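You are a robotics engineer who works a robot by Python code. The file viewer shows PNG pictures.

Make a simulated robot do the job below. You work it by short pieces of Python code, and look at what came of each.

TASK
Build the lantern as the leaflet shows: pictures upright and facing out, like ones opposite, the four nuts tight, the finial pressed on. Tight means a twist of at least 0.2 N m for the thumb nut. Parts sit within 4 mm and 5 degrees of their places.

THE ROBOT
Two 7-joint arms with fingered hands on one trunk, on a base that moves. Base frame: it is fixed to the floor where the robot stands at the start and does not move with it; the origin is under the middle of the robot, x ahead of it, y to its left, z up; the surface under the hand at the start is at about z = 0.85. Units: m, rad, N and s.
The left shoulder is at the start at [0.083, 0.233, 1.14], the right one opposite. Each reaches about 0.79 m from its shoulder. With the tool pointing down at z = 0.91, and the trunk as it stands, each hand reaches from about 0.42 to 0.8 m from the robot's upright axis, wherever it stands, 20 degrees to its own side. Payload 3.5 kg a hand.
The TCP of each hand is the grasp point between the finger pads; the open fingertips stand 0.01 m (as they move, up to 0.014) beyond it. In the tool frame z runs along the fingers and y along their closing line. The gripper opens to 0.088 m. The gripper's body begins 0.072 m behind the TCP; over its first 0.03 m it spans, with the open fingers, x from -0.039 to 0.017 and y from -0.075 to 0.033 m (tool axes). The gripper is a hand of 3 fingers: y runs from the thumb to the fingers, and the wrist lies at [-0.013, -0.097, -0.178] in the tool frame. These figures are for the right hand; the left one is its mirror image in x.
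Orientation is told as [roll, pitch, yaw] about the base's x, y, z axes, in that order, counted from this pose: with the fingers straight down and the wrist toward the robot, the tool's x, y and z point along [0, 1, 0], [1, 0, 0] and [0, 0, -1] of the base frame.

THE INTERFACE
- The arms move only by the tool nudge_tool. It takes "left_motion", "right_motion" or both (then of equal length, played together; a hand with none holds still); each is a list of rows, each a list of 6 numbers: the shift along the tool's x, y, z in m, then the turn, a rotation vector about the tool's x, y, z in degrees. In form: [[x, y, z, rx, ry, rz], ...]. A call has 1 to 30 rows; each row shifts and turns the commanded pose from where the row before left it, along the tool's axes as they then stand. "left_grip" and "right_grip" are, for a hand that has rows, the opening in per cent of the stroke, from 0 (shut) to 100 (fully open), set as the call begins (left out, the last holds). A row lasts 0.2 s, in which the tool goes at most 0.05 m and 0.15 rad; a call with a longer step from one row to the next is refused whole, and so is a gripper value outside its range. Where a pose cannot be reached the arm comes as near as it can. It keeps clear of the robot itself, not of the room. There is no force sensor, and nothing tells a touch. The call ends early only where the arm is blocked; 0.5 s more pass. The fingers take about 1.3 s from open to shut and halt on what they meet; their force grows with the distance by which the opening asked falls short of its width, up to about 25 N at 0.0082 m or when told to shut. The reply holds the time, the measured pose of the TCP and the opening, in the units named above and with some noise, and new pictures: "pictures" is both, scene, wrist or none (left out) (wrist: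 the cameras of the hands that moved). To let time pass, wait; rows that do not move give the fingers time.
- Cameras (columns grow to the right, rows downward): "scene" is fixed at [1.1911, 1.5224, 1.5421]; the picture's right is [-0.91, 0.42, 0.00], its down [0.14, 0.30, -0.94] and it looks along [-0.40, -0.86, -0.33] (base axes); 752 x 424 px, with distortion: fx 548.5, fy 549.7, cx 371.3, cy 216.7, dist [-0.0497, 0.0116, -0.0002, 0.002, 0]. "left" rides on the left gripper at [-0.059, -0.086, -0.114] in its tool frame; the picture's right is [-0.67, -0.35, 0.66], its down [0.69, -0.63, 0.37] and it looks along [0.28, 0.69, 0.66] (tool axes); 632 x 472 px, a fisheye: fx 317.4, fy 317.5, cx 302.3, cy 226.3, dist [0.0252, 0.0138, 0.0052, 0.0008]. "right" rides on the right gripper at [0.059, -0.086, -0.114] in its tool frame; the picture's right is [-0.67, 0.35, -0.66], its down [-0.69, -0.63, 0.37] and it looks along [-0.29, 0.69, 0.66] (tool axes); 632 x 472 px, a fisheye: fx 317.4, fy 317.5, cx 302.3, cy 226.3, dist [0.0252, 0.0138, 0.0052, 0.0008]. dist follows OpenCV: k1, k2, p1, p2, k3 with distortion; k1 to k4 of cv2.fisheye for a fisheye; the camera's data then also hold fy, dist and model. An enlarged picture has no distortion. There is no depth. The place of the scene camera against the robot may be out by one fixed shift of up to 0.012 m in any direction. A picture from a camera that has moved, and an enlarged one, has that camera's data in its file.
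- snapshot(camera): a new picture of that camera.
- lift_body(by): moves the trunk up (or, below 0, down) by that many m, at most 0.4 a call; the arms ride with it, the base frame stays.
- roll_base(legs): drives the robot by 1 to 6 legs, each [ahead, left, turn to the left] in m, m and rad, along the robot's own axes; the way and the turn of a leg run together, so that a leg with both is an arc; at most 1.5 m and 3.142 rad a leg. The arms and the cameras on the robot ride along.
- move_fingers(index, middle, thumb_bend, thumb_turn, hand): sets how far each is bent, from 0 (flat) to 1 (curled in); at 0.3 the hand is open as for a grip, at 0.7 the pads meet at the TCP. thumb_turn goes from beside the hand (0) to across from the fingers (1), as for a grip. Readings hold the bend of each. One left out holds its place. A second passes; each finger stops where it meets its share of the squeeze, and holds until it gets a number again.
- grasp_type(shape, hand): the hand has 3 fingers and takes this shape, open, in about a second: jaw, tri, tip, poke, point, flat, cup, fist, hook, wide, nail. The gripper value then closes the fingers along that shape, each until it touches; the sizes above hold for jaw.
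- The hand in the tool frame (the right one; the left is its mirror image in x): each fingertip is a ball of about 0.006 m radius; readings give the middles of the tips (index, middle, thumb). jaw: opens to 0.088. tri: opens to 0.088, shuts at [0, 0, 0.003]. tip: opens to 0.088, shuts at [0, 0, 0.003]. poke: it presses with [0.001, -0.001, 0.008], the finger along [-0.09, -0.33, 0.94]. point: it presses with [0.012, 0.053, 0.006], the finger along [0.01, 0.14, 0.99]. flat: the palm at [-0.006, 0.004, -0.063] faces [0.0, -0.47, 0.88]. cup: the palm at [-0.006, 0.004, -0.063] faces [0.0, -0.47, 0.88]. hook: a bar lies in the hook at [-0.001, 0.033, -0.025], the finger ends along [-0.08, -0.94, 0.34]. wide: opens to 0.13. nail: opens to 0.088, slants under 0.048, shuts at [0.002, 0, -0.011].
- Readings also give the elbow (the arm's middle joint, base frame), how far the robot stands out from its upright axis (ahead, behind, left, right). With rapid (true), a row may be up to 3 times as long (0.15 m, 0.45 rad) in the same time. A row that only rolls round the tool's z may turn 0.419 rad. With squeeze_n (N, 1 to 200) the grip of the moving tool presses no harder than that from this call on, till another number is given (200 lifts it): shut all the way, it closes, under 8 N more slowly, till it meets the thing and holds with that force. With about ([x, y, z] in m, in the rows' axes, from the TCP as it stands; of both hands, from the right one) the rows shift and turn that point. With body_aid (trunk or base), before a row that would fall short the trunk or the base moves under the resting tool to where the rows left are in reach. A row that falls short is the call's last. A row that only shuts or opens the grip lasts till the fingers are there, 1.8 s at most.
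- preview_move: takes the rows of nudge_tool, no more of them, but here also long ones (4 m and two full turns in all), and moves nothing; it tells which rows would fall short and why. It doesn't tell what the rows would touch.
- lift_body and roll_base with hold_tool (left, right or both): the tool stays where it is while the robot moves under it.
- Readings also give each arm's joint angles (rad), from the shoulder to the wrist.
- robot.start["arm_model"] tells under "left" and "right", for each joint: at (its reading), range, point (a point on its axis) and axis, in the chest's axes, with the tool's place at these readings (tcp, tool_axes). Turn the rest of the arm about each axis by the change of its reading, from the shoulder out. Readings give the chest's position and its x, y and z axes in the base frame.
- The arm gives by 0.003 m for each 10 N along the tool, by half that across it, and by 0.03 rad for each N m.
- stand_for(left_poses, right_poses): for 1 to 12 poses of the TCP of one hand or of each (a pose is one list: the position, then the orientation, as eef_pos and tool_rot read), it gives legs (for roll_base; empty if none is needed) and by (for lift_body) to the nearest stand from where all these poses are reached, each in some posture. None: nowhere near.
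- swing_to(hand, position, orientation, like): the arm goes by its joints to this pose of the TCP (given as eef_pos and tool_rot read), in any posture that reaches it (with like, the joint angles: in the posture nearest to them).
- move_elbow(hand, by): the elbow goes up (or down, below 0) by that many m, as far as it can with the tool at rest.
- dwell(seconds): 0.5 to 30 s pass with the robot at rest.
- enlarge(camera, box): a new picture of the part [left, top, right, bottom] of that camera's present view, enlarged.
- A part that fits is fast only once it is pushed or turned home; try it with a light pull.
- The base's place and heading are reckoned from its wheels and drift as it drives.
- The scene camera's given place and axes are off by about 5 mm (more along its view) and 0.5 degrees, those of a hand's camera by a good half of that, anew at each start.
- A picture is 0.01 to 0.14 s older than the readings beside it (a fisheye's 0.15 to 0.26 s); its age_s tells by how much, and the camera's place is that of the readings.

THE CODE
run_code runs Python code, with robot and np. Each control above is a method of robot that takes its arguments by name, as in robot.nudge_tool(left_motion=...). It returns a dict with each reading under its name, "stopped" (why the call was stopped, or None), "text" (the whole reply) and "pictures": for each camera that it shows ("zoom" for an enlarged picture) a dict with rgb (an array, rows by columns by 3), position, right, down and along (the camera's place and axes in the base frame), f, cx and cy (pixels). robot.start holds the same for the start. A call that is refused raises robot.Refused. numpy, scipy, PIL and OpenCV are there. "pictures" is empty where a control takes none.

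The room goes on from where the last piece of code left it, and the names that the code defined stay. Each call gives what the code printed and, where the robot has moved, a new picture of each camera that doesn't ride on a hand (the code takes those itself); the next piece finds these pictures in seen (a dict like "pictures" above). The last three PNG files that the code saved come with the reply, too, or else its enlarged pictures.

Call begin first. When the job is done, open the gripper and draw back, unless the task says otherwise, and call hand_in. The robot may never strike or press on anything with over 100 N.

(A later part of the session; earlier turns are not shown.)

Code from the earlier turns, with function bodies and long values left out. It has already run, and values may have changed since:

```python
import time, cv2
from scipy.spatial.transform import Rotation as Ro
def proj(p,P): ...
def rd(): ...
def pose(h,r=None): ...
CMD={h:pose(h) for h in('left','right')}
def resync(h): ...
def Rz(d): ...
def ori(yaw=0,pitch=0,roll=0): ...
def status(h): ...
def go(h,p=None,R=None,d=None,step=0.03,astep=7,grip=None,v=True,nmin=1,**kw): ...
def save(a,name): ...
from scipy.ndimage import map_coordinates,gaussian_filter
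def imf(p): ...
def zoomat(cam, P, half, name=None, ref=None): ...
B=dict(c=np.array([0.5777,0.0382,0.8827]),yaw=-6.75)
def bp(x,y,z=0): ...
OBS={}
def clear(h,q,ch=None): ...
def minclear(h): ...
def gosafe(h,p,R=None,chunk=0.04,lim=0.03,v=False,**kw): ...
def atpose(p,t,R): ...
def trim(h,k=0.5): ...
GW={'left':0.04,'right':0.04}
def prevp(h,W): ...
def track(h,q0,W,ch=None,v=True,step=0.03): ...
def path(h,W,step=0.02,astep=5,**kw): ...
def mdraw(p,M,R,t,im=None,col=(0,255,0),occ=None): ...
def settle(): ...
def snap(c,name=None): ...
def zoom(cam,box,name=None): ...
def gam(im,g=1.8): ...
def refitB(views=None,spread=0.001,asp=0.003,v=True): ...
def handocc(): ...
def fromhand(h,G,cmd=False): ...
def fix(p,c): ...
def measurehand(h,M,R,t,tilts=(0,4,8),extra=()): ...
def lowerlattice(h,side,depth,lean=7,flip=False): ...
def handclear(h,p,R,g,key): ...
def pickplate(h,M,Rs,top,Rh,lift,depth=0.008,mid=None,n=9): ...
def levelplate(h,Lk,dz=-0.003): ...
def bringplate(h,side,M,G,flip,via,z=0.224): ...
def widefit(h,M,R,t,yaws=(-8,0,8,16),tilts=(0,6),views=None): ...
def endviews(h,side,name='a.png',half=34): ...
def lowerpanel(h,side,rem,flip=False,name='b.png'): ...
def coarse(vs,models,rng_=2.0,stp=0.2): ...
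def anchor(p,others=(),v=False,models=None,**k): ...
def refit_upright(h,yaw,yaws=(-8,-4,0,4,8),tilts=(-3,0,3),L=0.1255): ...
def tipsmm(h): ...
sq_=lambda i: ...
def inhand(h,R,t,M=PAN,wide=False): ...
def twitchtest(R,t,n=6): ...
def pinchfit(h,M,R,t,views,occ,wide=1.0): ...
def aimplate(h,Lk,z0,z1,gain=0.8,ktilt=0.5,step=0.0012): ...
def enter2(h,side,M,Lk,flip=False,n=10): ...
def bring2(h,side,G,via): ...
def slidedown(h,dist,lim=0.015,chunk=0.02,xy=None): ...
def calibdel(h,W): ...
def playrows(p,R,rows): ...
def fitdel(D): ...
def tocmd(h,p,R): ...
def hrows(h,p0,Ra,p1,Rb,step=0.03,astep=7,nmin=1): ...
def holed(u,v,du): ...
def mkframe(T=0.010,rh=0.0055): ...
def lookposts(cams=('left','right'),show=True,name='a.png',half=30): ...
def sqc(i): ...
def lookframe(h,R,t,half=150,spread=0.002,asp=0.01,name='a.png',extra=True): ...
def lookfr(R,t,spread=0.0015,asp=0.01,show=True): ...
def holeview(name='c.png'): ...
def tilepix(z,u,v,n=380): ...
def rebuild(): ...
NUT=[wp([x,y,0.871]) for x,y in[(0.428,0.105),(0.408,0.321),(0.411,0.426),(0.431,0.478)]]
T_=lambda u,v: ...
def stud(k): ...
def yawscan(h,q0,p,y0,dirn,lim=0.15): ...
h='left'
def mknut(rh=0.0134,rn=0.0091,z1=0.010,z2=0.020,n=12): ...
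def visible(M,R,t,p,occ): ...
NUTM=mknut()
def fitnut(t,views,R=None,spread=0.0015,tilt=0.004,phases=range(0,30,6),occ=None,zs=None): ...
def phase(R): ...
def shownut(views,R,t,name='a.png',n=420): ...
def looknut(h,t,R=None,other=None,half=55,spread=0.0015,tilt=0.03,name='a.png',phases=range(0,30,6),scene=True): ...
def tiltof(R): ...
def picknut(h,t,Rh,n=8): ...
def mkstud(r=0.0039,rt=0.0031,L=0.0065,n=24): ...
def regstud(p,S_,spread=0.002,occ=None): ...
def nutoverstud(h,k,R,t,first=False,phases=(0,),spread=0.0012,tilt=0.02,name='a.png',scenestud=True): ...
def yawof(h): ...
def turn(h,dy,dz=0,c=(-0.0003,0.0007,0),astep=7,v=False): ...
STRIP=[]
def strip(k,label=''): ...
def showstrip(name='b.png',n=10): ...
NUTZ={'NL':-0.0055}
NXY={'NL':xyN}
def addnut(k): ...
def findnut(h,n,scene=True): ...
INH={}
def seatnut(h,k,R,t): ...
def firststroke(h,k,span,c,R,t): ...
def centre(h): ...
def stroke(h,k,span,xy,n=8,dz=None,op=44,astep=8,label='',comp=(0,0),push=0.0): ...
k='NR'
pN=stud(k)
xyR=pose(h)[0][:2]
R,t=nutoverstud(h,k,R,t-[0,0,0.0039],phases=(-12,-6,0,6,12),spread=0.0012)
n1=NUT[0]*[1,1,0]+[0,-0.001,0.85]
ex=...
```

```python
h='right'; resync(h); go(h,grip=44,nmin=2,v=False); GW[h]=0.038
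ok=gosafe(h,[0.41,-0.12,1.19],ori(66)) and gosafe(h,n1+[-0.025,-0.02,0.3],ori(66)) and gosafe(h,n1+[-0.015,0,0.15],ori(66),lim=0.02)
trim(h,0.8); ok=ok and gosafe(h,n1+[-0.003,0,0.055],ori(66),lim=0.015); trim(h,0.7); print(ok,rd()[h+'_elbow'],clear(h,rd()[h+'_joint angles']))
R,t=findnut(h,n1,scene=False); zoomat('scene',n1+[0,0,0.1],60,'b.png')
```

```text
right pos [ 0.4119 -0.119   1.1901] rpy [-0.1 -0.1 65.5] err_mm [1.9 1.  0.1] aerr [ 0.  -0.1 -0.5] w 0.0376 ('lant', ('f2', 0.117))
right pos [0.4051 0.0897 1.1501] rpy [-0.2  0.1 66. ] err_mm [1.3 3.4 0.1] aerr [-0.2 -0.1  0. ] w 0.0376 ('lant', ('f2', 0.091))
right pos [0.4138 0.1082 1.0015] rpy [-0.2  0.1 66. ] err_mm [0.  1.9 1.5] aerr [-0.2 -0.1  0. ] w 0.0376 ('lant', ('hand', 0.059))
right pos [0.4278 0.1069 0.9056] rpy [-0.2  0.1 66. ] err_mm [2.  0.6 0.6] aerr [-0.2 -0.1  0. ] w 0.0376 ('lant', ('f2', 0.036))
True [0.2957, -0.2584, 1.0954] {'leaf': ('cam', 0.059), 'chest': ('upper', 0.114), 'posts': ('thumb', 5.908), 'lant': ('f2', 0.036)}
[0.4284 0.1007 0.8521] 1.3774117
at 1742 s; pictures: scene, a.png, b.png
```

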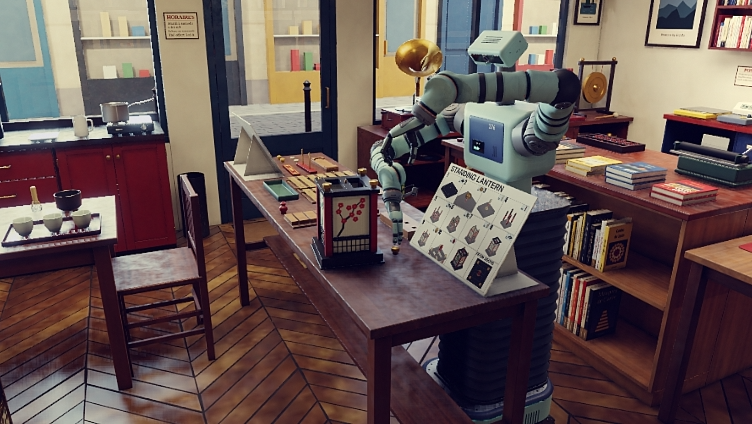

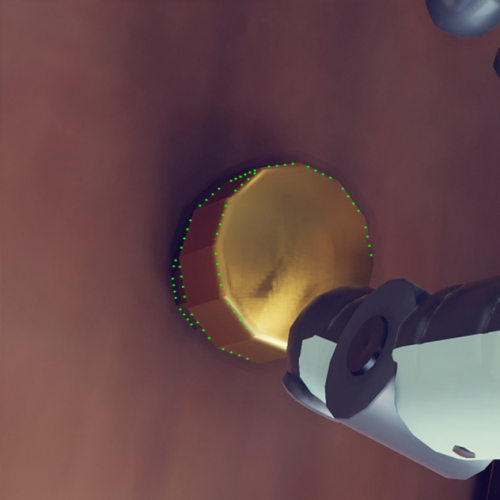

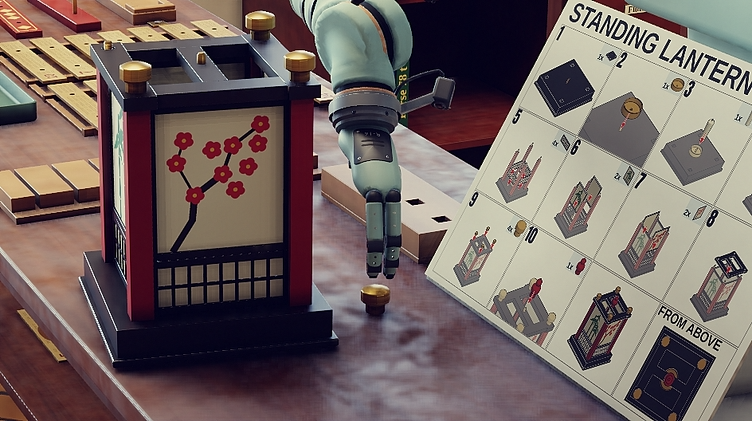

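```python
go(h,[0.4293,0.1015,0.893],ori(66),step=0.005); trim(h,0.6)
pl=snap(h); vs=[zoomat(h,n1+[0,-0.004,0.012],60,None,pl)]; R,t,s=fitnut(np.array([0.4293,0.1015,0.8502]),vs,zs=0.0001,spread=0.002); print(t,s); shownut(vs,R,t,'b.png'); t[2]=0.850
R,t=picknut(h,t,ori(66)); p,Rm=pose(h); Gn=(Rm.T@R,np.array([0,0,0.0185]))
```

```text
right pos [0.4279 0.1033 0.8939] rpy [ 0.5 -0.5 65.9] err_mm [-1.4  1.8  0.9] aerr [ 0.6  0.3 -0.1] w 0.0376
[0.4289 0.1023 0.8503] 1.371567
right pos [0.4297 0.1012 0.8849] rpy [-0.1  0.2 65.9] err_mm [ 0.8 -1.1  0.4] aerr [-0.2  0.  -0.1] w 0.0376 ('lant', ('f2', 0.028))
right pos [0.4279 0.1018 0.8666] rpy [-0.  -0.2 66.1] err_mm [-1.  -0.5 -1.9] aerr [ 0.2 -0.1  0.1] w 0.0376
('lant', ('f2', 0.025))
right pos [0.428  0.1016 0.8667] rpy [ 0.  -0.2 66. ] err_mm [-0.9 -0.7 -1.8] aerr [ 0.2 -0.1  0. ] w 0.0213 [0.6, 0.6, 0.6, 1.0]
[[8.4, 17.0, 4.0], [-8.0, 17.4, 3.4], [-0.5, -17.2, 1.4]]
right pos [0.4286 0.1025 0.8872] rpy [ 0.  -0.2 66. ] err_mm [-0.3  0.2 -1.3] aerr [ 0.2 -0.1  0. ] w 0.0201
[[8.1, 15.8, 3.2], [-7.1, 17.2, 3.4], [-0.4, -16.8, 3.3]]
in hand [-0.2  0.5 14.7] tilt [-0.4 -1.3] s 1.2000074
at 1749 s; pictures: scene, b.png, a.png
```

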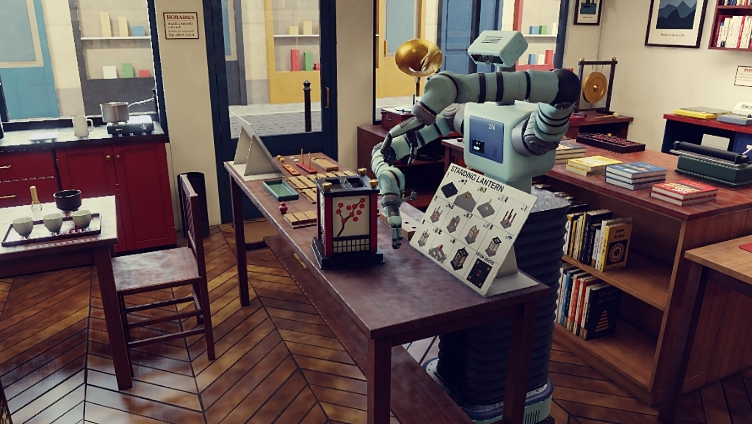

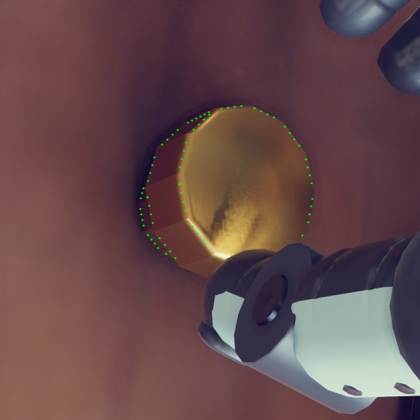

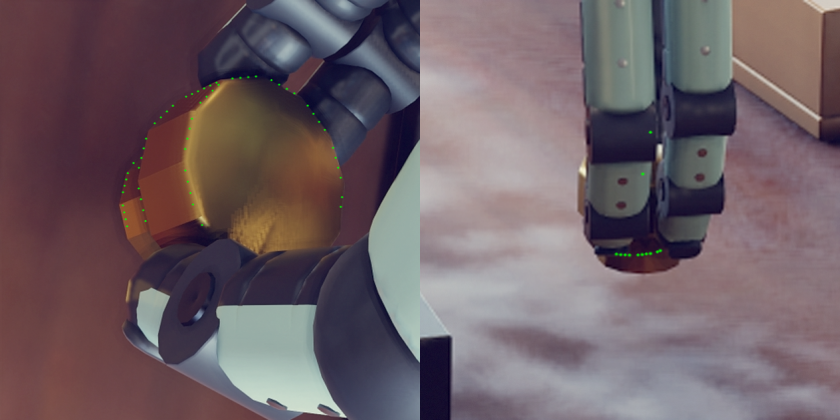

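```python
k='FR'; pN=stud(k)
ok=gosafe(h,n1+[-0.015,-0.004,0.15],ori(66),lim=0.015) and gosafe(h,n1+[-0.025,-0.02,0.33],ori(66)) and gosafe(h,[0.50,-0.08,1.2],ori(45))
W=[(pN+[0,0,0.08],ori(28)),(pN+[0,0,0.046],ori(28))]
if ok and prevp(h,W+[(pN+[0,0,0.012],ori(28)),(pN+[0,0,0.012],ori(-55)),(pN+[0,0,0.012],ori(70))]): path(h,W)
trim(h,0.7); print(rd()[h+'_elbow'],tipsmm(h))
R,t=fromhand(h,(np.diag([1,-1,-1.])@Rz(0),np.array([0,0,0.0175]))); R=np.eye(3); R,t=nutoverstud(h,k,R,t,first=True,phases=range(0,30,6),spread=0.0025)
```

```text
right pos [0.4142 0.1015 0.9988] rpy [ 0.  -0.2 66. ] err_mm [ 0.4 -0.8 -1.2] aerr [ 0.2 -0.1  0. ] w 0.0201 ('lant', ('hand', 0.057))
right pos [0.4025 0.0862 1.1786] rpy [ 0.  -0.2 66. ] err_mm [-1.3 -0.1 -1.4] aerr [ 0.2 -0.1  0. ] w 0.0198 ('lant', ('f2', 0.112))
right pos [ 0.4988 -0.0824  1.1985] rpy [ 0.1 -0.1 45.1] err_mm [-1.2 -2.4 -1.5] aerr [ 0.1 -0.   0.1] w 0.0202 ('lant', ('f1', 0.086))
16 rows: every row is in reach | right 
   [1.55, 0.771, -0.976, 1.236, 1.775, -1.475, 0.724] ('lant', ('thumb', 0.07)) 0.0207
   [1.484, 0.775, -0.984, 1.283, 1.71, -1.414, 0.728] ('lant', ('f1', 0.038)) 0.0207
right pos [ 0.6277 -0.0344  1.1412] rpy [ 0.1 -0.1 28. ] err_mm [-2.1 -1.3 -0.5] aerr [ 0.2 -0.   0. ] w 0.0207
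[0.3281, -0.2722, 1.2569] [[8.1, 15.8, 3.2], [-6.7, 17.2, 2.3], [0.2, -16.4, 3.0]]
  nut-stud [-1.9  0.4 30.6] tilt [-0.  -1.4] phase 3.0 s 1.38
     in hand [-0.5 -0.1 -0.3]
at 1765 s; pictures: scene, a.png
```

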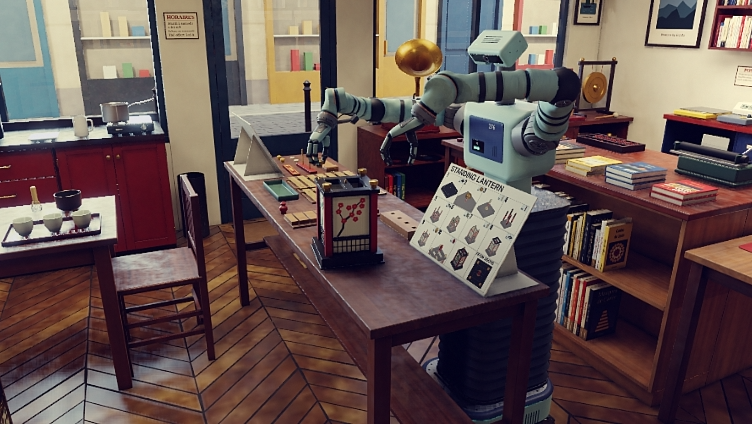

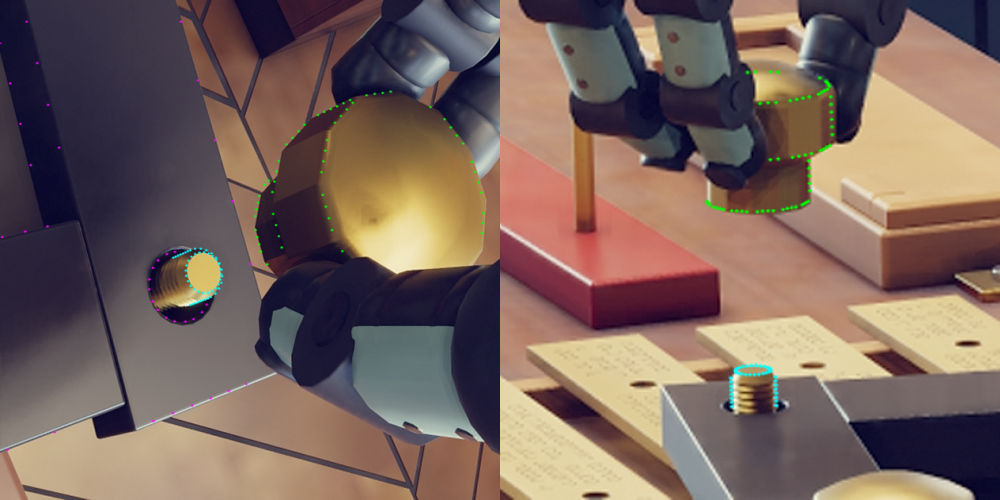

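```python
ok,R,t=seatnut(h,k,R,t); print(ok,tipsmm(h))
```

```text
nut-stud [-0.4  1.  26.4] tilt [ 0.  -1.9] phase 5.0 s 1.35
     in hand [ 0.7  2.1 -0.5]
  nut-stud [1.7 0.7 4.6] tilt [-0.  -2.5] phase 3.0 s 1.29
     in hand [-2.5  1.   1.1]
  nut-stud [ 0.3 -0.4  1.6] tilt [-0.3 -1.4] phase 2.0 s 1.3
     in hand [-1.2 -1.3 -0.2]
  nut-stud [ 0.   0.5 -1.3] tilt [ 1.8 -4. ] phase 8.0 s 0.99
     in hand [ 0.4 -0.6  1.8]
right pos [ 0.6311 -0.0353  1.1098] rpy [ 0.1 -0.1 28. ] err_mm [1.9 0.5 2.5] aerr [ 0. -0.  0.] w 0.0208
  nut-stud [-0.1 -0.3 -0.9] tilt [ 0.4 -1.6] phase 4.0 s 1.18
     in hand [-0.  -0.4  0.8]
False [[8.1, 15.8, 3.2], [-6.7, 17.2, 2.3], [1.2, -16.7, 2.7]]
at 1772 s; pictures: scene, b.png, a.png
```

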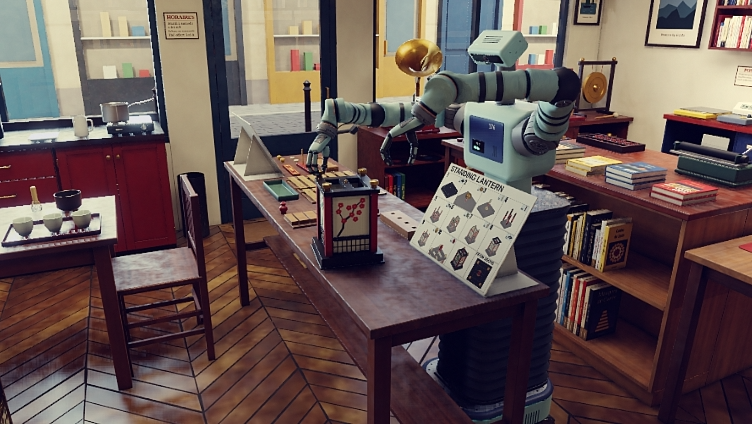

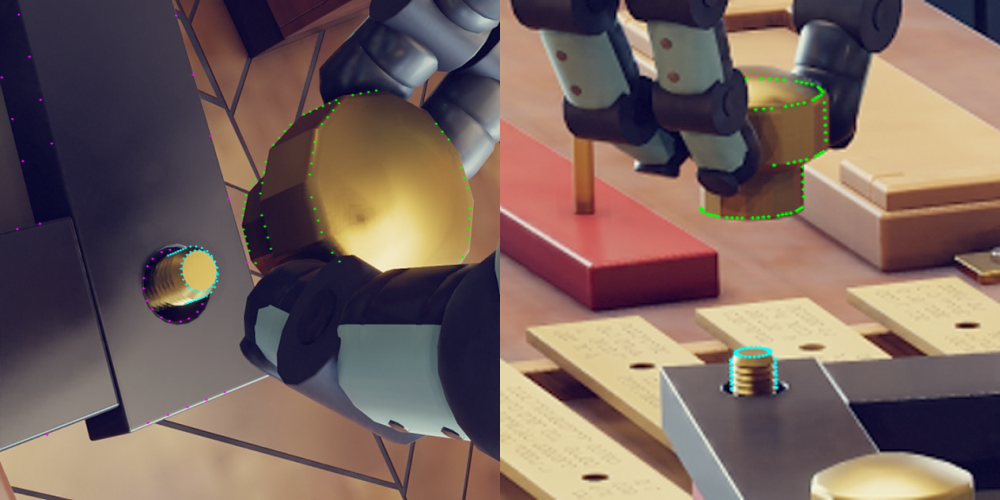

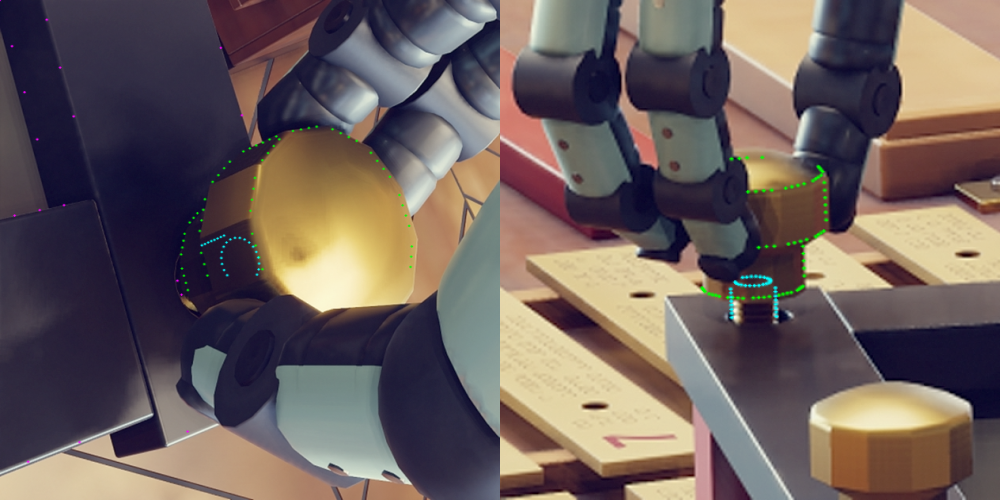

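```python
STRIP.clear(); strip(k,'s'); c=np.array([0,0,0.]); xy0=pose(h)[0][:2]
for i in range(2):
    turn(h,-41,dz=-0.0002,c=c,astep=6); print(((pose(h)[0][:2]-xy0)*1e3).round(1),tipsmm(h),status(h)); strip(k,str(i))
refitB(); showstrip()
```

```text
[ 1.3 -1.1] [[8.1, 15.8, 3.2], [-8.1, 16.6, 2.4], [1.2, -16.7, 2.7]] right pos [ 0.6325 -0.0364  1.1089] rpy [  0.3  -0.2 -13.2] err_mm [ 3.3 -0.6  1.8] aerr [ 0.2 -0.1 -0.2] w 0.0208
[ 1.6 -0.6] [[7.6, 14.9, 2.5], [-7.2, 17.1, 2.3], [0.4, -17.5, 2.6]] right pos [ 0.6328 -0.0359  1.1089] rpy [  0.1   0.2 -54.1] err_mm [ 3.6 -0.1  2. ] aerr [ 0.2  0.1 -0.2] w 0.0208
base moved [-0.  0. -0.] -0.03 -> [0.5748 0.0493 0.8857] -11.32
at 1777 s; pictures: scene, b.png
```

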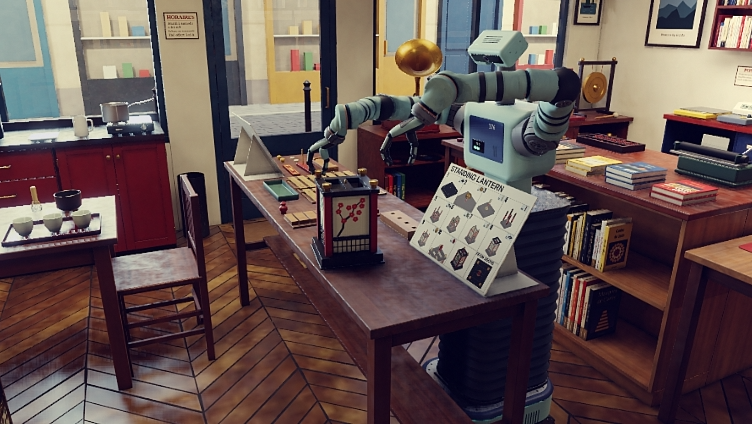

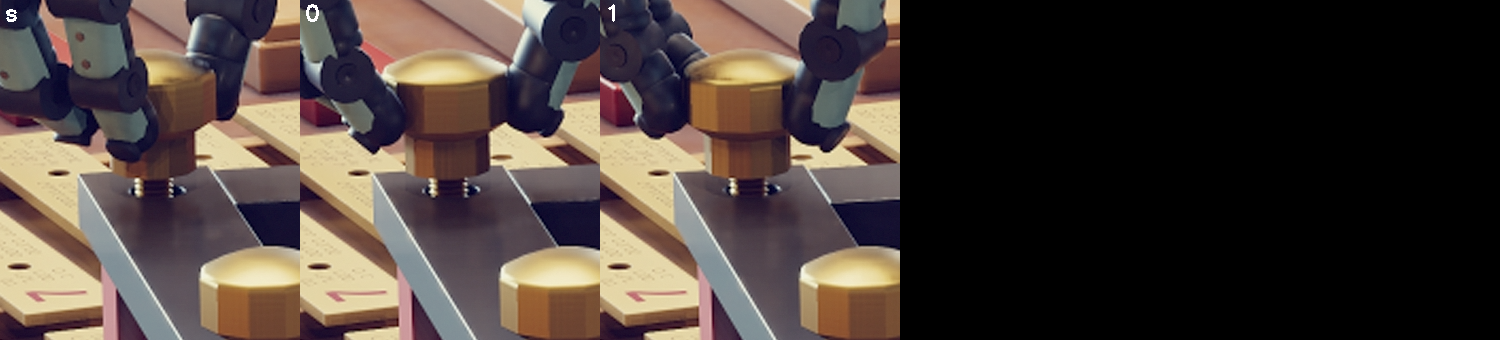

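```python
go(h,d=[-0.001,0.0003,0.0015],v=False); go(h,grip=28,nmin=3,v=False); strip(k,'o'); go(h,grip=46,nmin=3,v=False); GW[h]=0.038; strip(k,'o2')
turn(h,82,dz=0.002,c=(0,0,0),astep=8); R,t=nutoverstud(h,k,Rz(-82)@R,t,phases=(-10,-5,0,5,10),spread=0.0012); print(status(h)); showstrip()
```

```text
nut-stud [ 0.6 -0.6 -1.5] tilt [ 0.3 -1.1] phase 13.0 s 1.31
     in hand [-0.6  0.1  2.2]
right pos [ 0.6304 -0.0365  1.1118] rpy [-0.2 -0.4 27.8] err_mm [ 2.2 -1.   1.4] aerr [-0.1 -0.4 -0.2] w 0.0389
at 1784 s; pictures: scene, a.png, b.png
```

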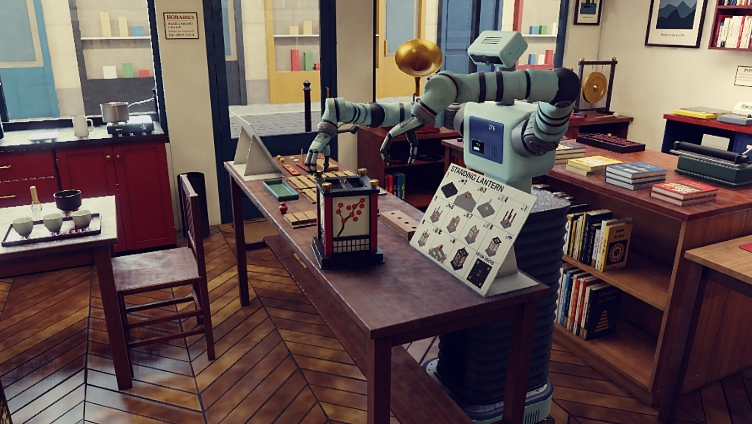

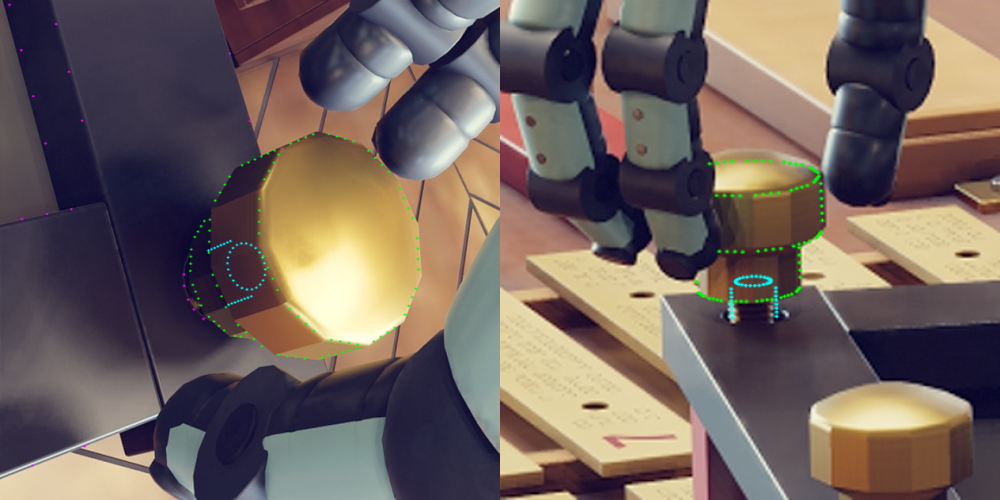

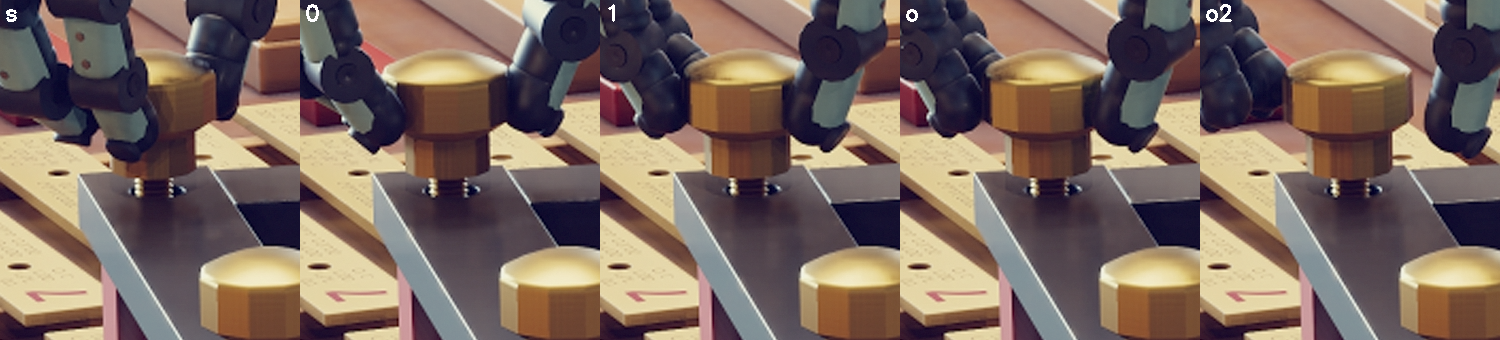

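```python
STRIP.clear(); turn(h,12,c=(0,0,0)); go(h,d=[-0.0008,0,0.0007],v=False); xyFR=pose(h)[0][:2]
for i in range(12):
    if not stroke(h,k,95,xyFR,label=str(i+1),push=0.001 if i<1 else 0,comp=(-0.0008,0)): break
R,t=nutoverstud(h,k,R,t-[0,0,0.0039],phases=(-12,-6,0,6,12),spread=0.0012); showstrip(); NUTZ[k]=t[2]-pN[2]; NXY[k]=xyFR
```

```text
1 w 0.0203 tipx [8.2, -8.0, 1.1] dev [1.1 1.1] [-0.3  2.8] [0.3 0.5] ae -0.1 base [ 0.  -0.1] 0.02
2 w 0.0224 tipx [8.0, -7.5, 1.4] dev [0.9 0.9] [1.2 0.5] [1.  0.2] ae -0.1 base [ 0. -0.] -0.0
3 w 0.0226 tipx [6.7, -7.6, 0.4] dev [1.3 2.3] [1.4 2.4] [1.5 3.1] ae -0.0 base [-0.  -0.2] 0.02
4 w 0.0208 tipx [7.4, -8.2, 0.2] dev [-0.3  0.9] [0.2 1.1] [ 1.3 -0.2] ae -0.1 base [0.  0.2] -0.02
5 w 0.0183 tipx [7.1, -8.1, 1.6] dev [-1.6  1.5] [1.7 1.5] [0.6 3.1] ae -0.2 base [-0.  0.] -0.02
6 w 0.0186 tipx [8.5, -7.4, 0.2] dev [0.1 0.3] [ 0.6 -0.2] [0.1 0.1] ae -0.2 base [-0.  -0.1] 0.02
7 w 0.0226 tipx [7.2, -8.1, 0.4] dev [ 0.3 -0.4] [1.6 0.3] [ 1. -1.] ae -0.4 base [-0. -0.] 0.0
8 w 0.0195 tipx [6.5, -7.6, 0.1] dev [ 0.6 -0.8] [ 2.  -0.1] [ 1.9 -0.1] ae -0.4 base [0.  0.1] -0.02
9 w 0.0202 tipx [6.8, -8.0, 0.0] dev [1.3 1.1] [0.5 0.6] [-0.2 -0.4] ae -0.3 base [0. 0.] -0.01
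10 w 0.0208 tipx [7.8, -7.2, -0.3] dev [1.  0.6] [1.1 1.1] [2.1 0. ] ae -0.4 base [0.  0.1] 0.01
11 w 0.0199 tipx [8.1, -7.4, 0.7] dev [-0.1  1.5] [ 0.4 -0.4] [-0.1 -0.5] ae -0.1 base [-0. -0.] 0.01
12 w 0.0191 tipx [8.5, -6.8, -0.1] dev [0. 0.] [1.  2.1] [-0.6  1.3] ae 0.0 base [0. 0.] -0.0
  nut-stud [-0.1 -0.4 -4.7] tilt [ 1.6 -0.5] phase 16.0 s 1.26
     in hand [-3.2  2.7  6.6]
at 1918 s; pictures: scene, a.png, b.png
```

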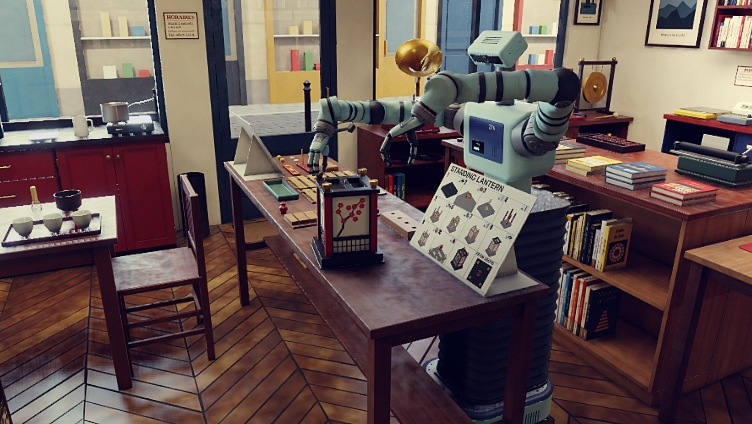

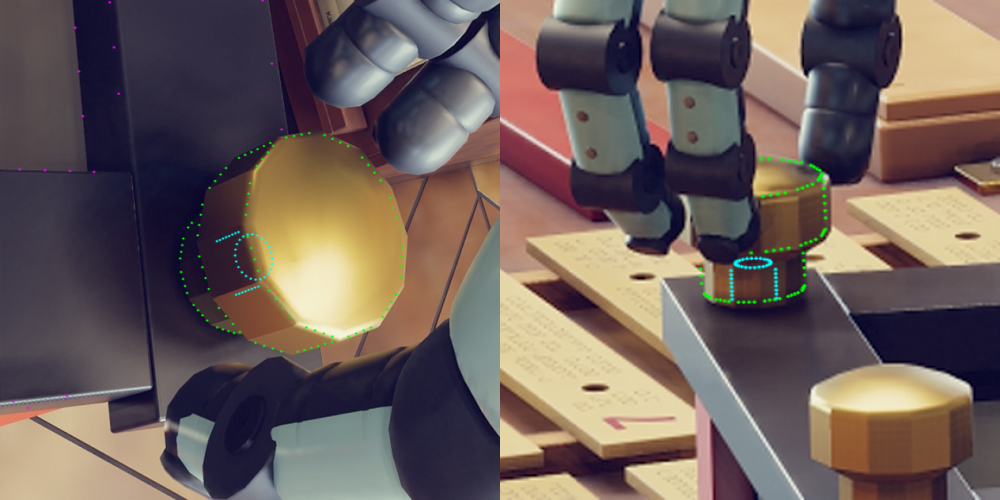

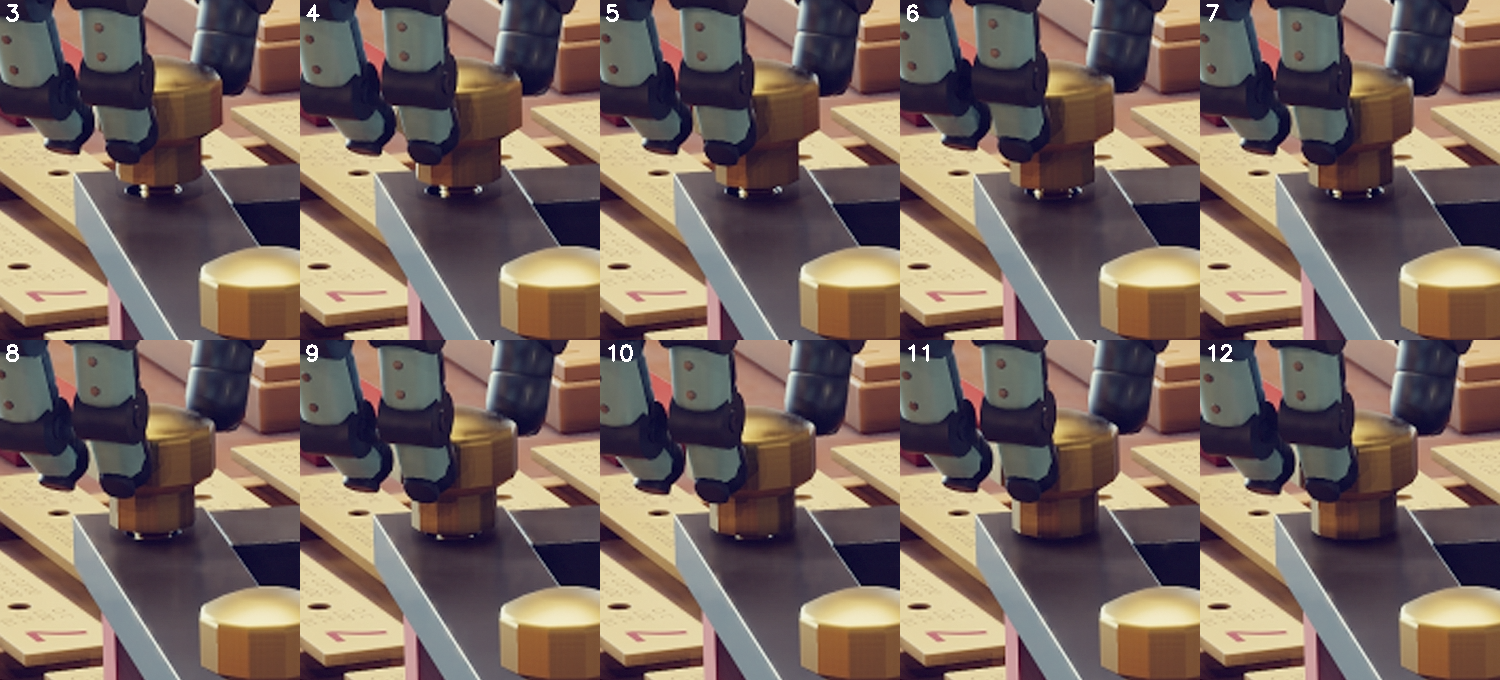

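```python
addnut('FR')
def ownnut(h,k,t=None,R=None,name='a.png',phases=range(0,30,6),spread=0.002,zfix=True,show=True):
    t=stud(k)-[0,0,0.0062] if t is None else t; p=snap(h); z=zoomat(h,t+[0,0,0.012],50,None,p)
    R,t,s=fitnut(t,[z],R,spread=spread,zs=0.0001 if zfix else 0.001,tilt=0.008,phases=phases); pm,Rm=pose(h); INH[h]=Rm.T@(t+[0,0,0.015]-pm)
    if show: shownut([z],R,t,name)
    return R,t,s
def ontonut(h,k,yaw,op=46):
    go(h,grip=op,nmin=2,v=False); GW[h]=0.038; S_=stud(k)-[0,0,0.0062]
    gosafe(h,S_+[0,0,0.075],ori(yaw),lim=0.02); resync(h); go(h,S_+[0,0,0.044],ori(yaw),step=0.008,v=False)
    R,t,s=ownnut(h,k,spread=0.003); print(k,((t-S_)*1e3).round(1),round(float(s),2)); trim(h,0.6)
    go(h,t+[0,0,0.0185],ori(yaw),step=0.006,v=False); R,t,s=ownnut(h,k,t,R,phases=(-5,0,5)); print(k,((t-S_)*1e3).round(1),round(float(s),2),'in hand',(INH[h]*1e3).round(1))
    cn=np.array([-0.0003 if h=='left' else 0.0003,0.0005,0.0035]); go(h,d=CMD[h][1]@(INH[h]-cn)*0.7,step=0.002,nmin=2); return R,t
Rl,tl=ontonut('left','NL',-70); zoomat('scene',bp(0,0,0.24),45,'b.png')
```

```text
left pos [0.5188 0.1325 1.1641] rpy [  0.1   0.3 -69.9] err_mm [-1.2  0.8 -0.4] aerr [0.4 0.  0.1] w 0.0387 ('lant', ('f2', 0.061))
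NL [ 0.3 -1.1 -0.2] 1.23
NL [-1.5 -2.6 -0.2] 1.33 in hand [-2.7 -0.6  3.7]
left pos [0.5195 0.1295 1.1097] rpy [  0.2   0.  -69.8] err_mm [ 1.  -1.3  2.1] aerr [ 0.1 -0.2  0.2] w 0.0387
at 1930 s; pictures: scene, a.png, b.png
```

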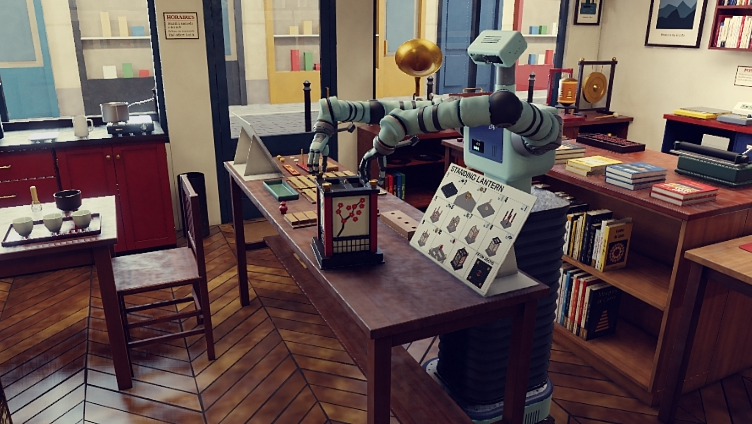

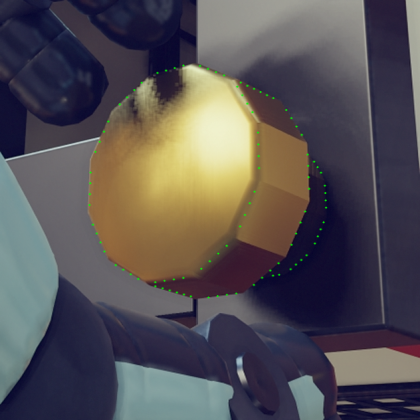

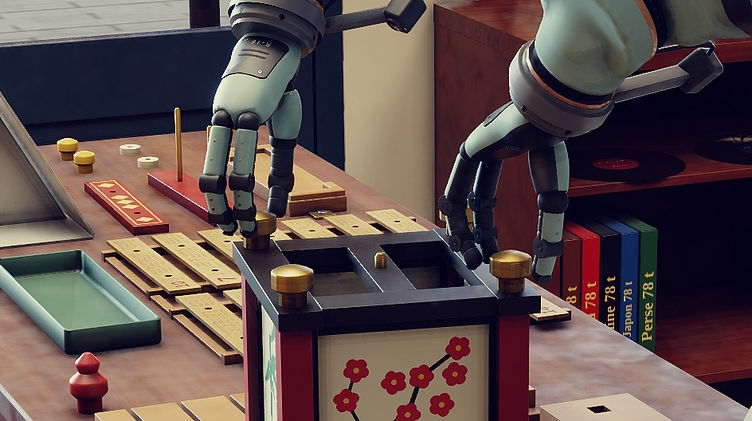

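```python
go('left',grip=0,squeeze_n=12,v=False); go('left',d=[0,0,-0.001],v=False); print(tipsmm('left')); refitB()
NR_={}
def nutphase(h,k,guess=None,wide=False,show=False):
    # nut's turn relative to the hand, from the hand camera alone
    p=snap(h); pm,Rm=CMD[h]; z=atpose(zoomat(h,pose(h)[0]+pose(h)[1]@[0,0,0.006],48,None,p),pm,Rm); y=yawof(h)
    R,t,s=fitnut(pm-[0,0,0.0185],[z],Rz(y),spread=0.0017,zs=0.001,tilt=0.012,phases=range(0,30,5))
    if show: shownut([z],R,t)
    INH[h]=Rm.T@(t+[0,0,0.015]-pm); return (phase(R)-y)%30,float(s),z
def tstroke(h,k,n,steps=4,da=20,op=44,stop=9):
    cn=(-0.0003 if h=='left' else 0.0003,0.0007,0); go(h,grip=0,squeeze_n=n,v=False); ph,s,z=nutphase(h,k); out=[]; tot=0; slip=0
    for i in range(steps):
        turn(h,-da,dz=-0.00125*da/360,c=cn,astep=4); tot+=da; p2,s,z=nutphase(h,k); sl=(p2-ph+5)%30-5; ph=p2; slip+=sl
        ae=np.degrees(Ro.from_matrix(pose(h)[1]@CMD[h][1].T).as_rotvec())[2]; out.append((round(sl,1),round(s,2),round(float(ae),1),[x[0] for x in tipsmm(h)]))
        if slip>stop: break
    c0=B['c'].copy(); y0=B['yaw']; strip(k,'held'); refitB(v=False); print(k,n,'N',[(float(a),b,c) for a,b,c,d in out],out[-1][3],'slip',round(slip,1),'base',((B['c']-c0)*1e3).round(1)[:2],round(B['yaw']-y0,2))
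    return tot,slip
def unwind(h,tot,op=44):
    go(h,grip=op,nmin=3,v=False); turn(h,tot,c=(-0.0003 if h=='left' else 0.0003,0.0007,0),astep=8)
h='right'; k='FR'; STRIP.clear()
R,t,s=ownnut(h,k); print((INH[h]*1e3).round(1),yawof(h)); go(h,d=CMD[h][1]@(INH[h]-[0.0003,0.0005,0.0035])*0.7,step=0.002,nmin=2)
for i in range(3):
    tot,slip=tstroke(h,k,10)
    if slip>9: break
    unwind(h,tot)
showstrip()
```

```text
[[-7.4, 15.9, 4.1], [7.5, 15.3, 3.0], [-0.4, -16.3, 1.7]]
base moved [-0.  -0.2 -0. ] 0.04 -> [0.5748 0.0491 0.8857] -11.28
[-0.6  1.8  6. ] 40.01236938738501
right pos [ 0.6312 -0.0344  1.1103] rpy [ 0.1  0.1 39.8] err_mm [5.7 4.  4.9] aerr [-0.1  0.1 -0.2] w 0.0384
FR 10 N [(19.7, 1.28, -0.1)] [7.3, -8.0, -1.2] slip 19.7 base [0.  0.2] -0.03
at 1938 s; pictures: scene, a.png, b.png
```

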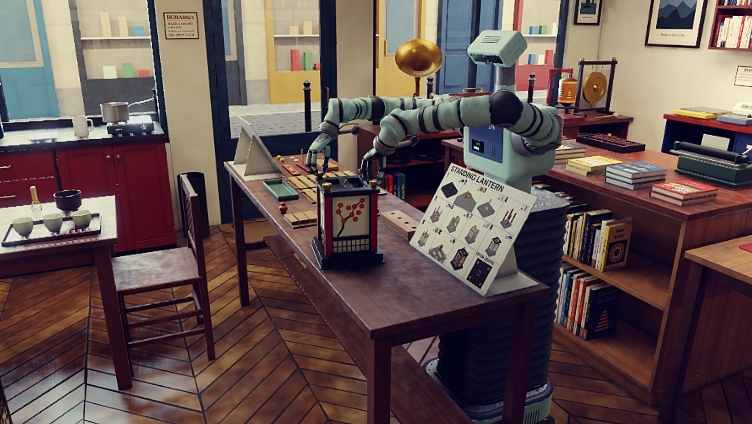

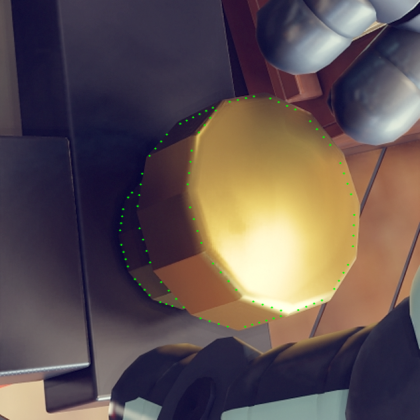

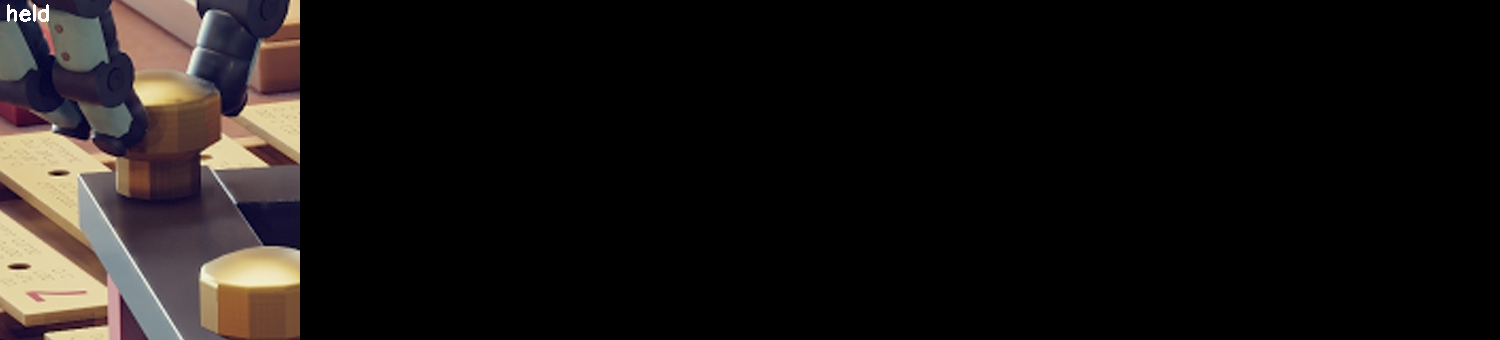

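```python
resync(h)
BOX={'right':[262,238,362,338],'left':[268,238,368,338]}
def handshot(h):
    settle(); z=zoom(h,BOX[h]); return z
def shots(ims,name='a.png',n=380,g=1.5,labels=None):
    T=[cv2.resize(gam(i['rgb'],g),(n,n),interpolation=cv2.INTER_AREA) for i in ims]
    if labels:
        for i,l in zip(T,labels): cv2.putText(i,str(l),(5,22),0,0.7,(255,255,255),2)
    T+=[np.zeros_like(T[0])]*((-len(T))%4); save(np.vstack([np.hstack(T[i:i+4]) for i in range(0,len(T),4)]),name)
pr=snap(h); print(proj(pr,pose(h)[0]+pose(h)[1]@[0,0,0.005]))
u,v=proj(pr,pose(h)[0]+pose(h)[1]@[0,0,0.005])[0]; BOX['right']=[int(u)-42,int(v)-42,int(u)+42,int(v)+42]
pl=snap('left'); u,v=proj(pl,pose('left')[0]+pose('left')[1]@[0,0,0.005])[0]; BOX['left']=[int(u)-42,int(v)-42,int(u)+42,int(v)+42]
ims=[handshot(h)]
for i in range(3):
    turn(h,-10,c=(0.0003,0.0007,0),astep=4); ims.append(handshot(h)); print(status(h),tipsmm(h))
shots(ims)
```

```text
[[282.2388 287.1265]]
right pos [ 0.63   -0.0347  1.11  ] rpy [ 0.1 -0.1  9.9] err_mm [ 1.4  0.4 -0.4] aerr [-0.1 -0.  -0.1] w 0.0197 [[7.3, 15.5, 3.9], [-8.0, 14.8, 2.5], [-1.2, -16.8, 3.2]]
right pos [ 0.6296 -0.0347  1.1097] rpy [0.2 0.  0.2] err_mm [ 1.   0.3 -0.7] aerr [0.1 0.1 0.3] w 0.0196 [[7.3, 15.5, 3.9], [-7.7, 16.3, 2.7], [-0.5, -17.1, 1.4]]
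right pos [ 0.6287 -0.0346  1.1106] rpy [ 0.1 -0.1 -9.9] err_mm [0.2 0.3 0.2] aerr [-0.  -0.1  0.2] w 0.0196 [[7.3, 15.5, 3.9], [-8.0, 15.1, 3.5], [-0.2, -17.3, 3.6]]
at 1942 s; pictures: scene, a.png
```

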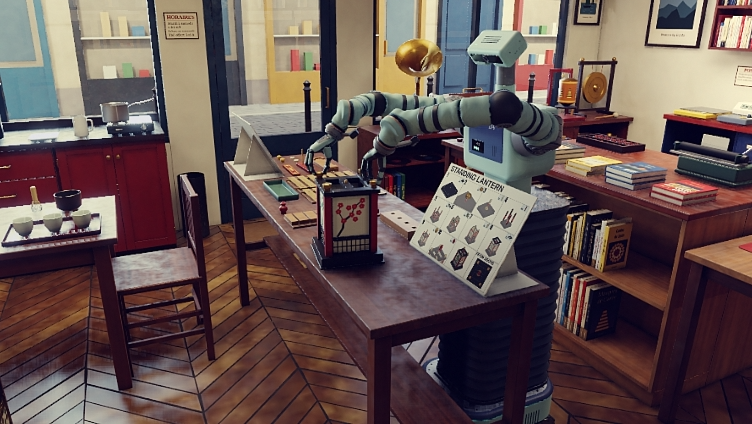

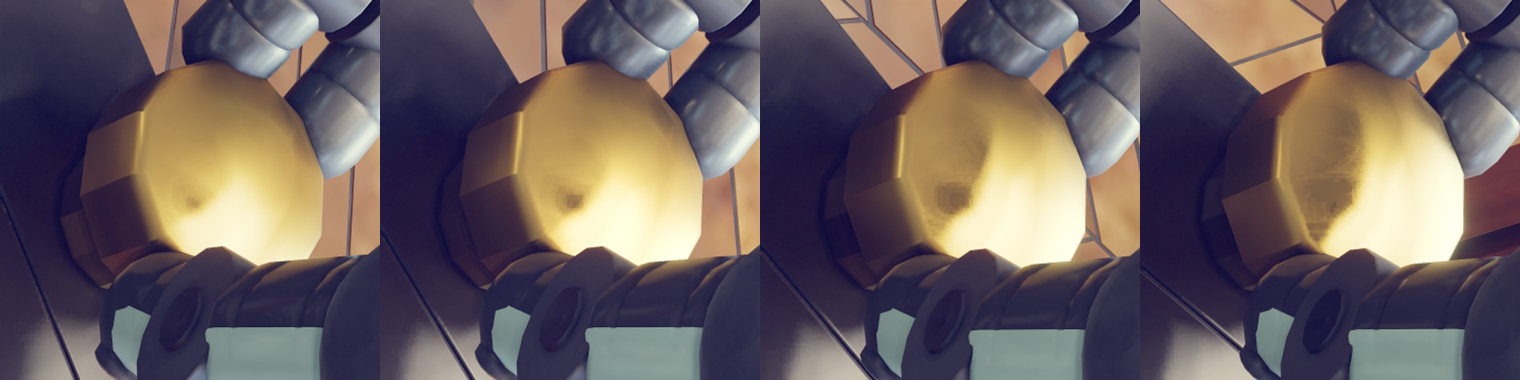

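```python
def facetphase(z,h,t,a_ref):
    # phase (deg, mod 30) of the facet edges of an upright nut at t, seen in view z; angles counted from a_ref
    c=np.array(z['position'])-t; a0=np.degrees(np.arctan2(c[1],c[0])); A=np.arange(a0-62,a0+62,0.25); Z=np.linspace(0.0118,0.018,9); I=imf(z); occ=handocc()
    dA=np.radians(((A-a_ref)%30)-15); prof=[]
    P=np.array([[t+[0.0131*np.cos(np.radians(a)),0.0131*np.sin(np.radians(a)),zz] for zz in Z] for a in A]); uv=proj(z,P.reshape(-1,3))
    V=np.stack([map_coordinates(I[...,k],[uv[:,1],uv[:,0]],order=1,mode='nearest') for k in range(3)],-1).reshape(len(A),len(Z),3)
    g=np.zeros(len(A)); d=np.median(V[8:]-V[:-8],axis=1); g[4:-4]=np.linalg.norm(d,axis=1)
    rgbv=np.stack([map_coordinates(z['rgb'][...,k].astype(float),[uv[:,1],uv[:,0]],order=1,mode='nearest') for k in range(3)],-1).reshape(len(A),len(Z),3)
    brass=((rgbv[...,0]>rgbv[...,2]*1.12+2).mean(1)>0.75); from scipy.ndimage import binary_erosion,uniform_filter1d
    g=np.sqrt(g)*binary_erosion(brass,iterations=6); ph=np.arange(0,30,0.25); rel=(A-a_ref)%30
    sc=np.array([g[np.abs((rel-p+15)%30-15)<0.9].sum() for p in ph]); sc=uniform_filter1d(sc,3,mode='wrap'); return ph[sc.argmax()],sc.max()/(np.median(sc)+1e-6)
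def nutphase(h,k=None,z=None):
    z=z or handshot(h); pm,Rm=CMD[h]; z=atpose(z,pm,Rm); y=yawof(h)
    R,t,s=fitnut(pm-[0,0,0.0195],[z],Rz(y),spread=0.0015,zs=0.0008,tilt=0.006,phases=range(0,30,10)); ph,q=facetphase(z,h,t+R@[0,0,0.015]-[0,0,0.015],y)
    R,t,s=fitnut(t,[z],Rz(y+ph),spread=0.0004,zs=0.0004,tilt=0.003,phases=(0,)); ph,q=facetphase(z,h,t+R@[0,0,0.015]-[0,0,0.015],y)
    INH[h]=Rm.T@(t+[0,0,0.015]-pm); return ph,q,z,Rz(y+ph),t
out=[]
for z in ims:
    ph,q,zz,R,t=nutphase(h,z=z); print(ph,round(q,2),(INH[h]*1e3).round(1)); out.append(dict(rgb=mdraw(zz,NUTM,R,t)))
shots(out)
```

```text
9.75 1.69 [-0.2  0.2  4.4]
4.0 2861842.92 [-0.2  0.3  4.5]
0.0 0.0 [-0.2  0.   3.8]
22.0 2039943.31 [-0.3  0.7  4.7]
at 1942 s; pictures: a.png
```

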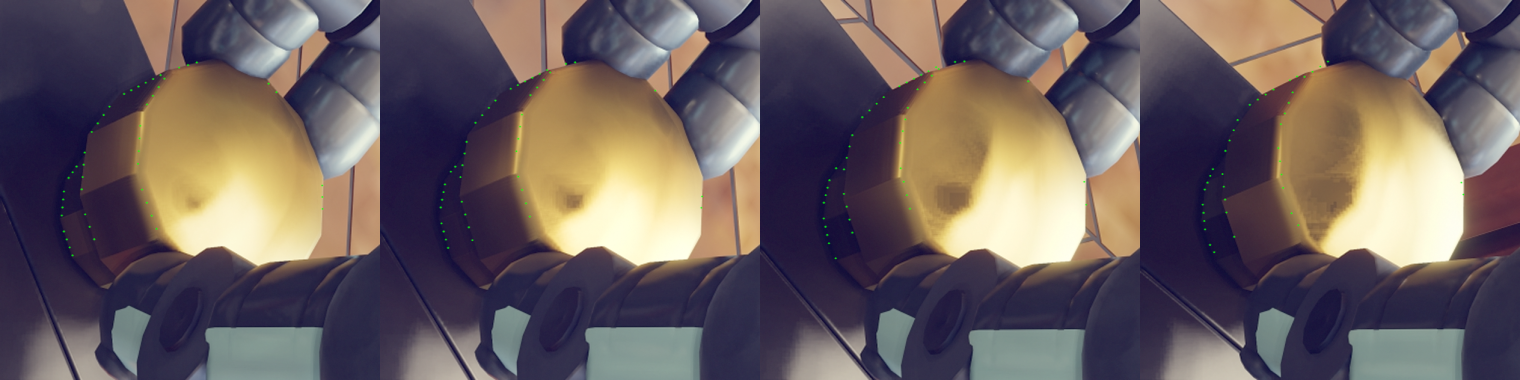

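```python
from scipy.ndimage import uniform_filter1d
def facetphase(z,h,t,a_ref):
    c=np.array(z['position'])-t; a0=np.degrees(np.arctan2(c[1],c[0])); A=np.arange(a0-58,a0+58,0.25); Z=np.linspace(0.012,0.018,11); I=imf(z)
    P=np.array([[t+[0.0132*np.cos(np.radians(a)),0.0132*np.sin(np.radians(a)),zz] for zz in Z] for a in A]); uv=proj(z,P.reshape(-1,3))
    V=np.stack([map_coordinates(I[...,k],[uv[:,1],uv[:,0]],order=1,mode='nearest') for k in range(3)],-1).reshape(len(A),len(Z),3)
    g=np.zeros(len(A)); V=uniform_filter1d(V,3,axis=0); g[4:-4]=np.linalg.norm(np.median(V[8:]-V[:-8],axis=1),axis=1)
    ok=uv[:,1].reshape(len(A),len(Z)).max(1)<0.645*z['rgb'].shape[0]; g=np.sqrt(g)*ok; ph=np.arange(0,30,0.25); rel=(A-a_ref)%30
    sc=np.array([g[np.abs((rel-p+15)%30-15)<0.9].sum() for p in ph]); sc=uniform_filter1d(sc,3,mode='wrap'); return ph[sc.argmax()],sc.max()/(np.median(sc)+1e-6)
out=[]
for z in ims:
    ph,q,zz,R,t=nutphase(h,z=z); print(ph,round(q,2),(INH[h]*1e3).round(1)); out.append(dict(rgb=mdraw(zz,NUTM,R,t)))
shots(out)
```

```text
6.5 5.58 [-0.2  0.3  4.4]
7.0 2.87 [-0.2  0.3  4.5]
8.25 2.31 [-0.3  0.1  3.9]
8.75 3.43 [-0.6  0.7  5. ]
at 1942 s; pictures: a.png
```

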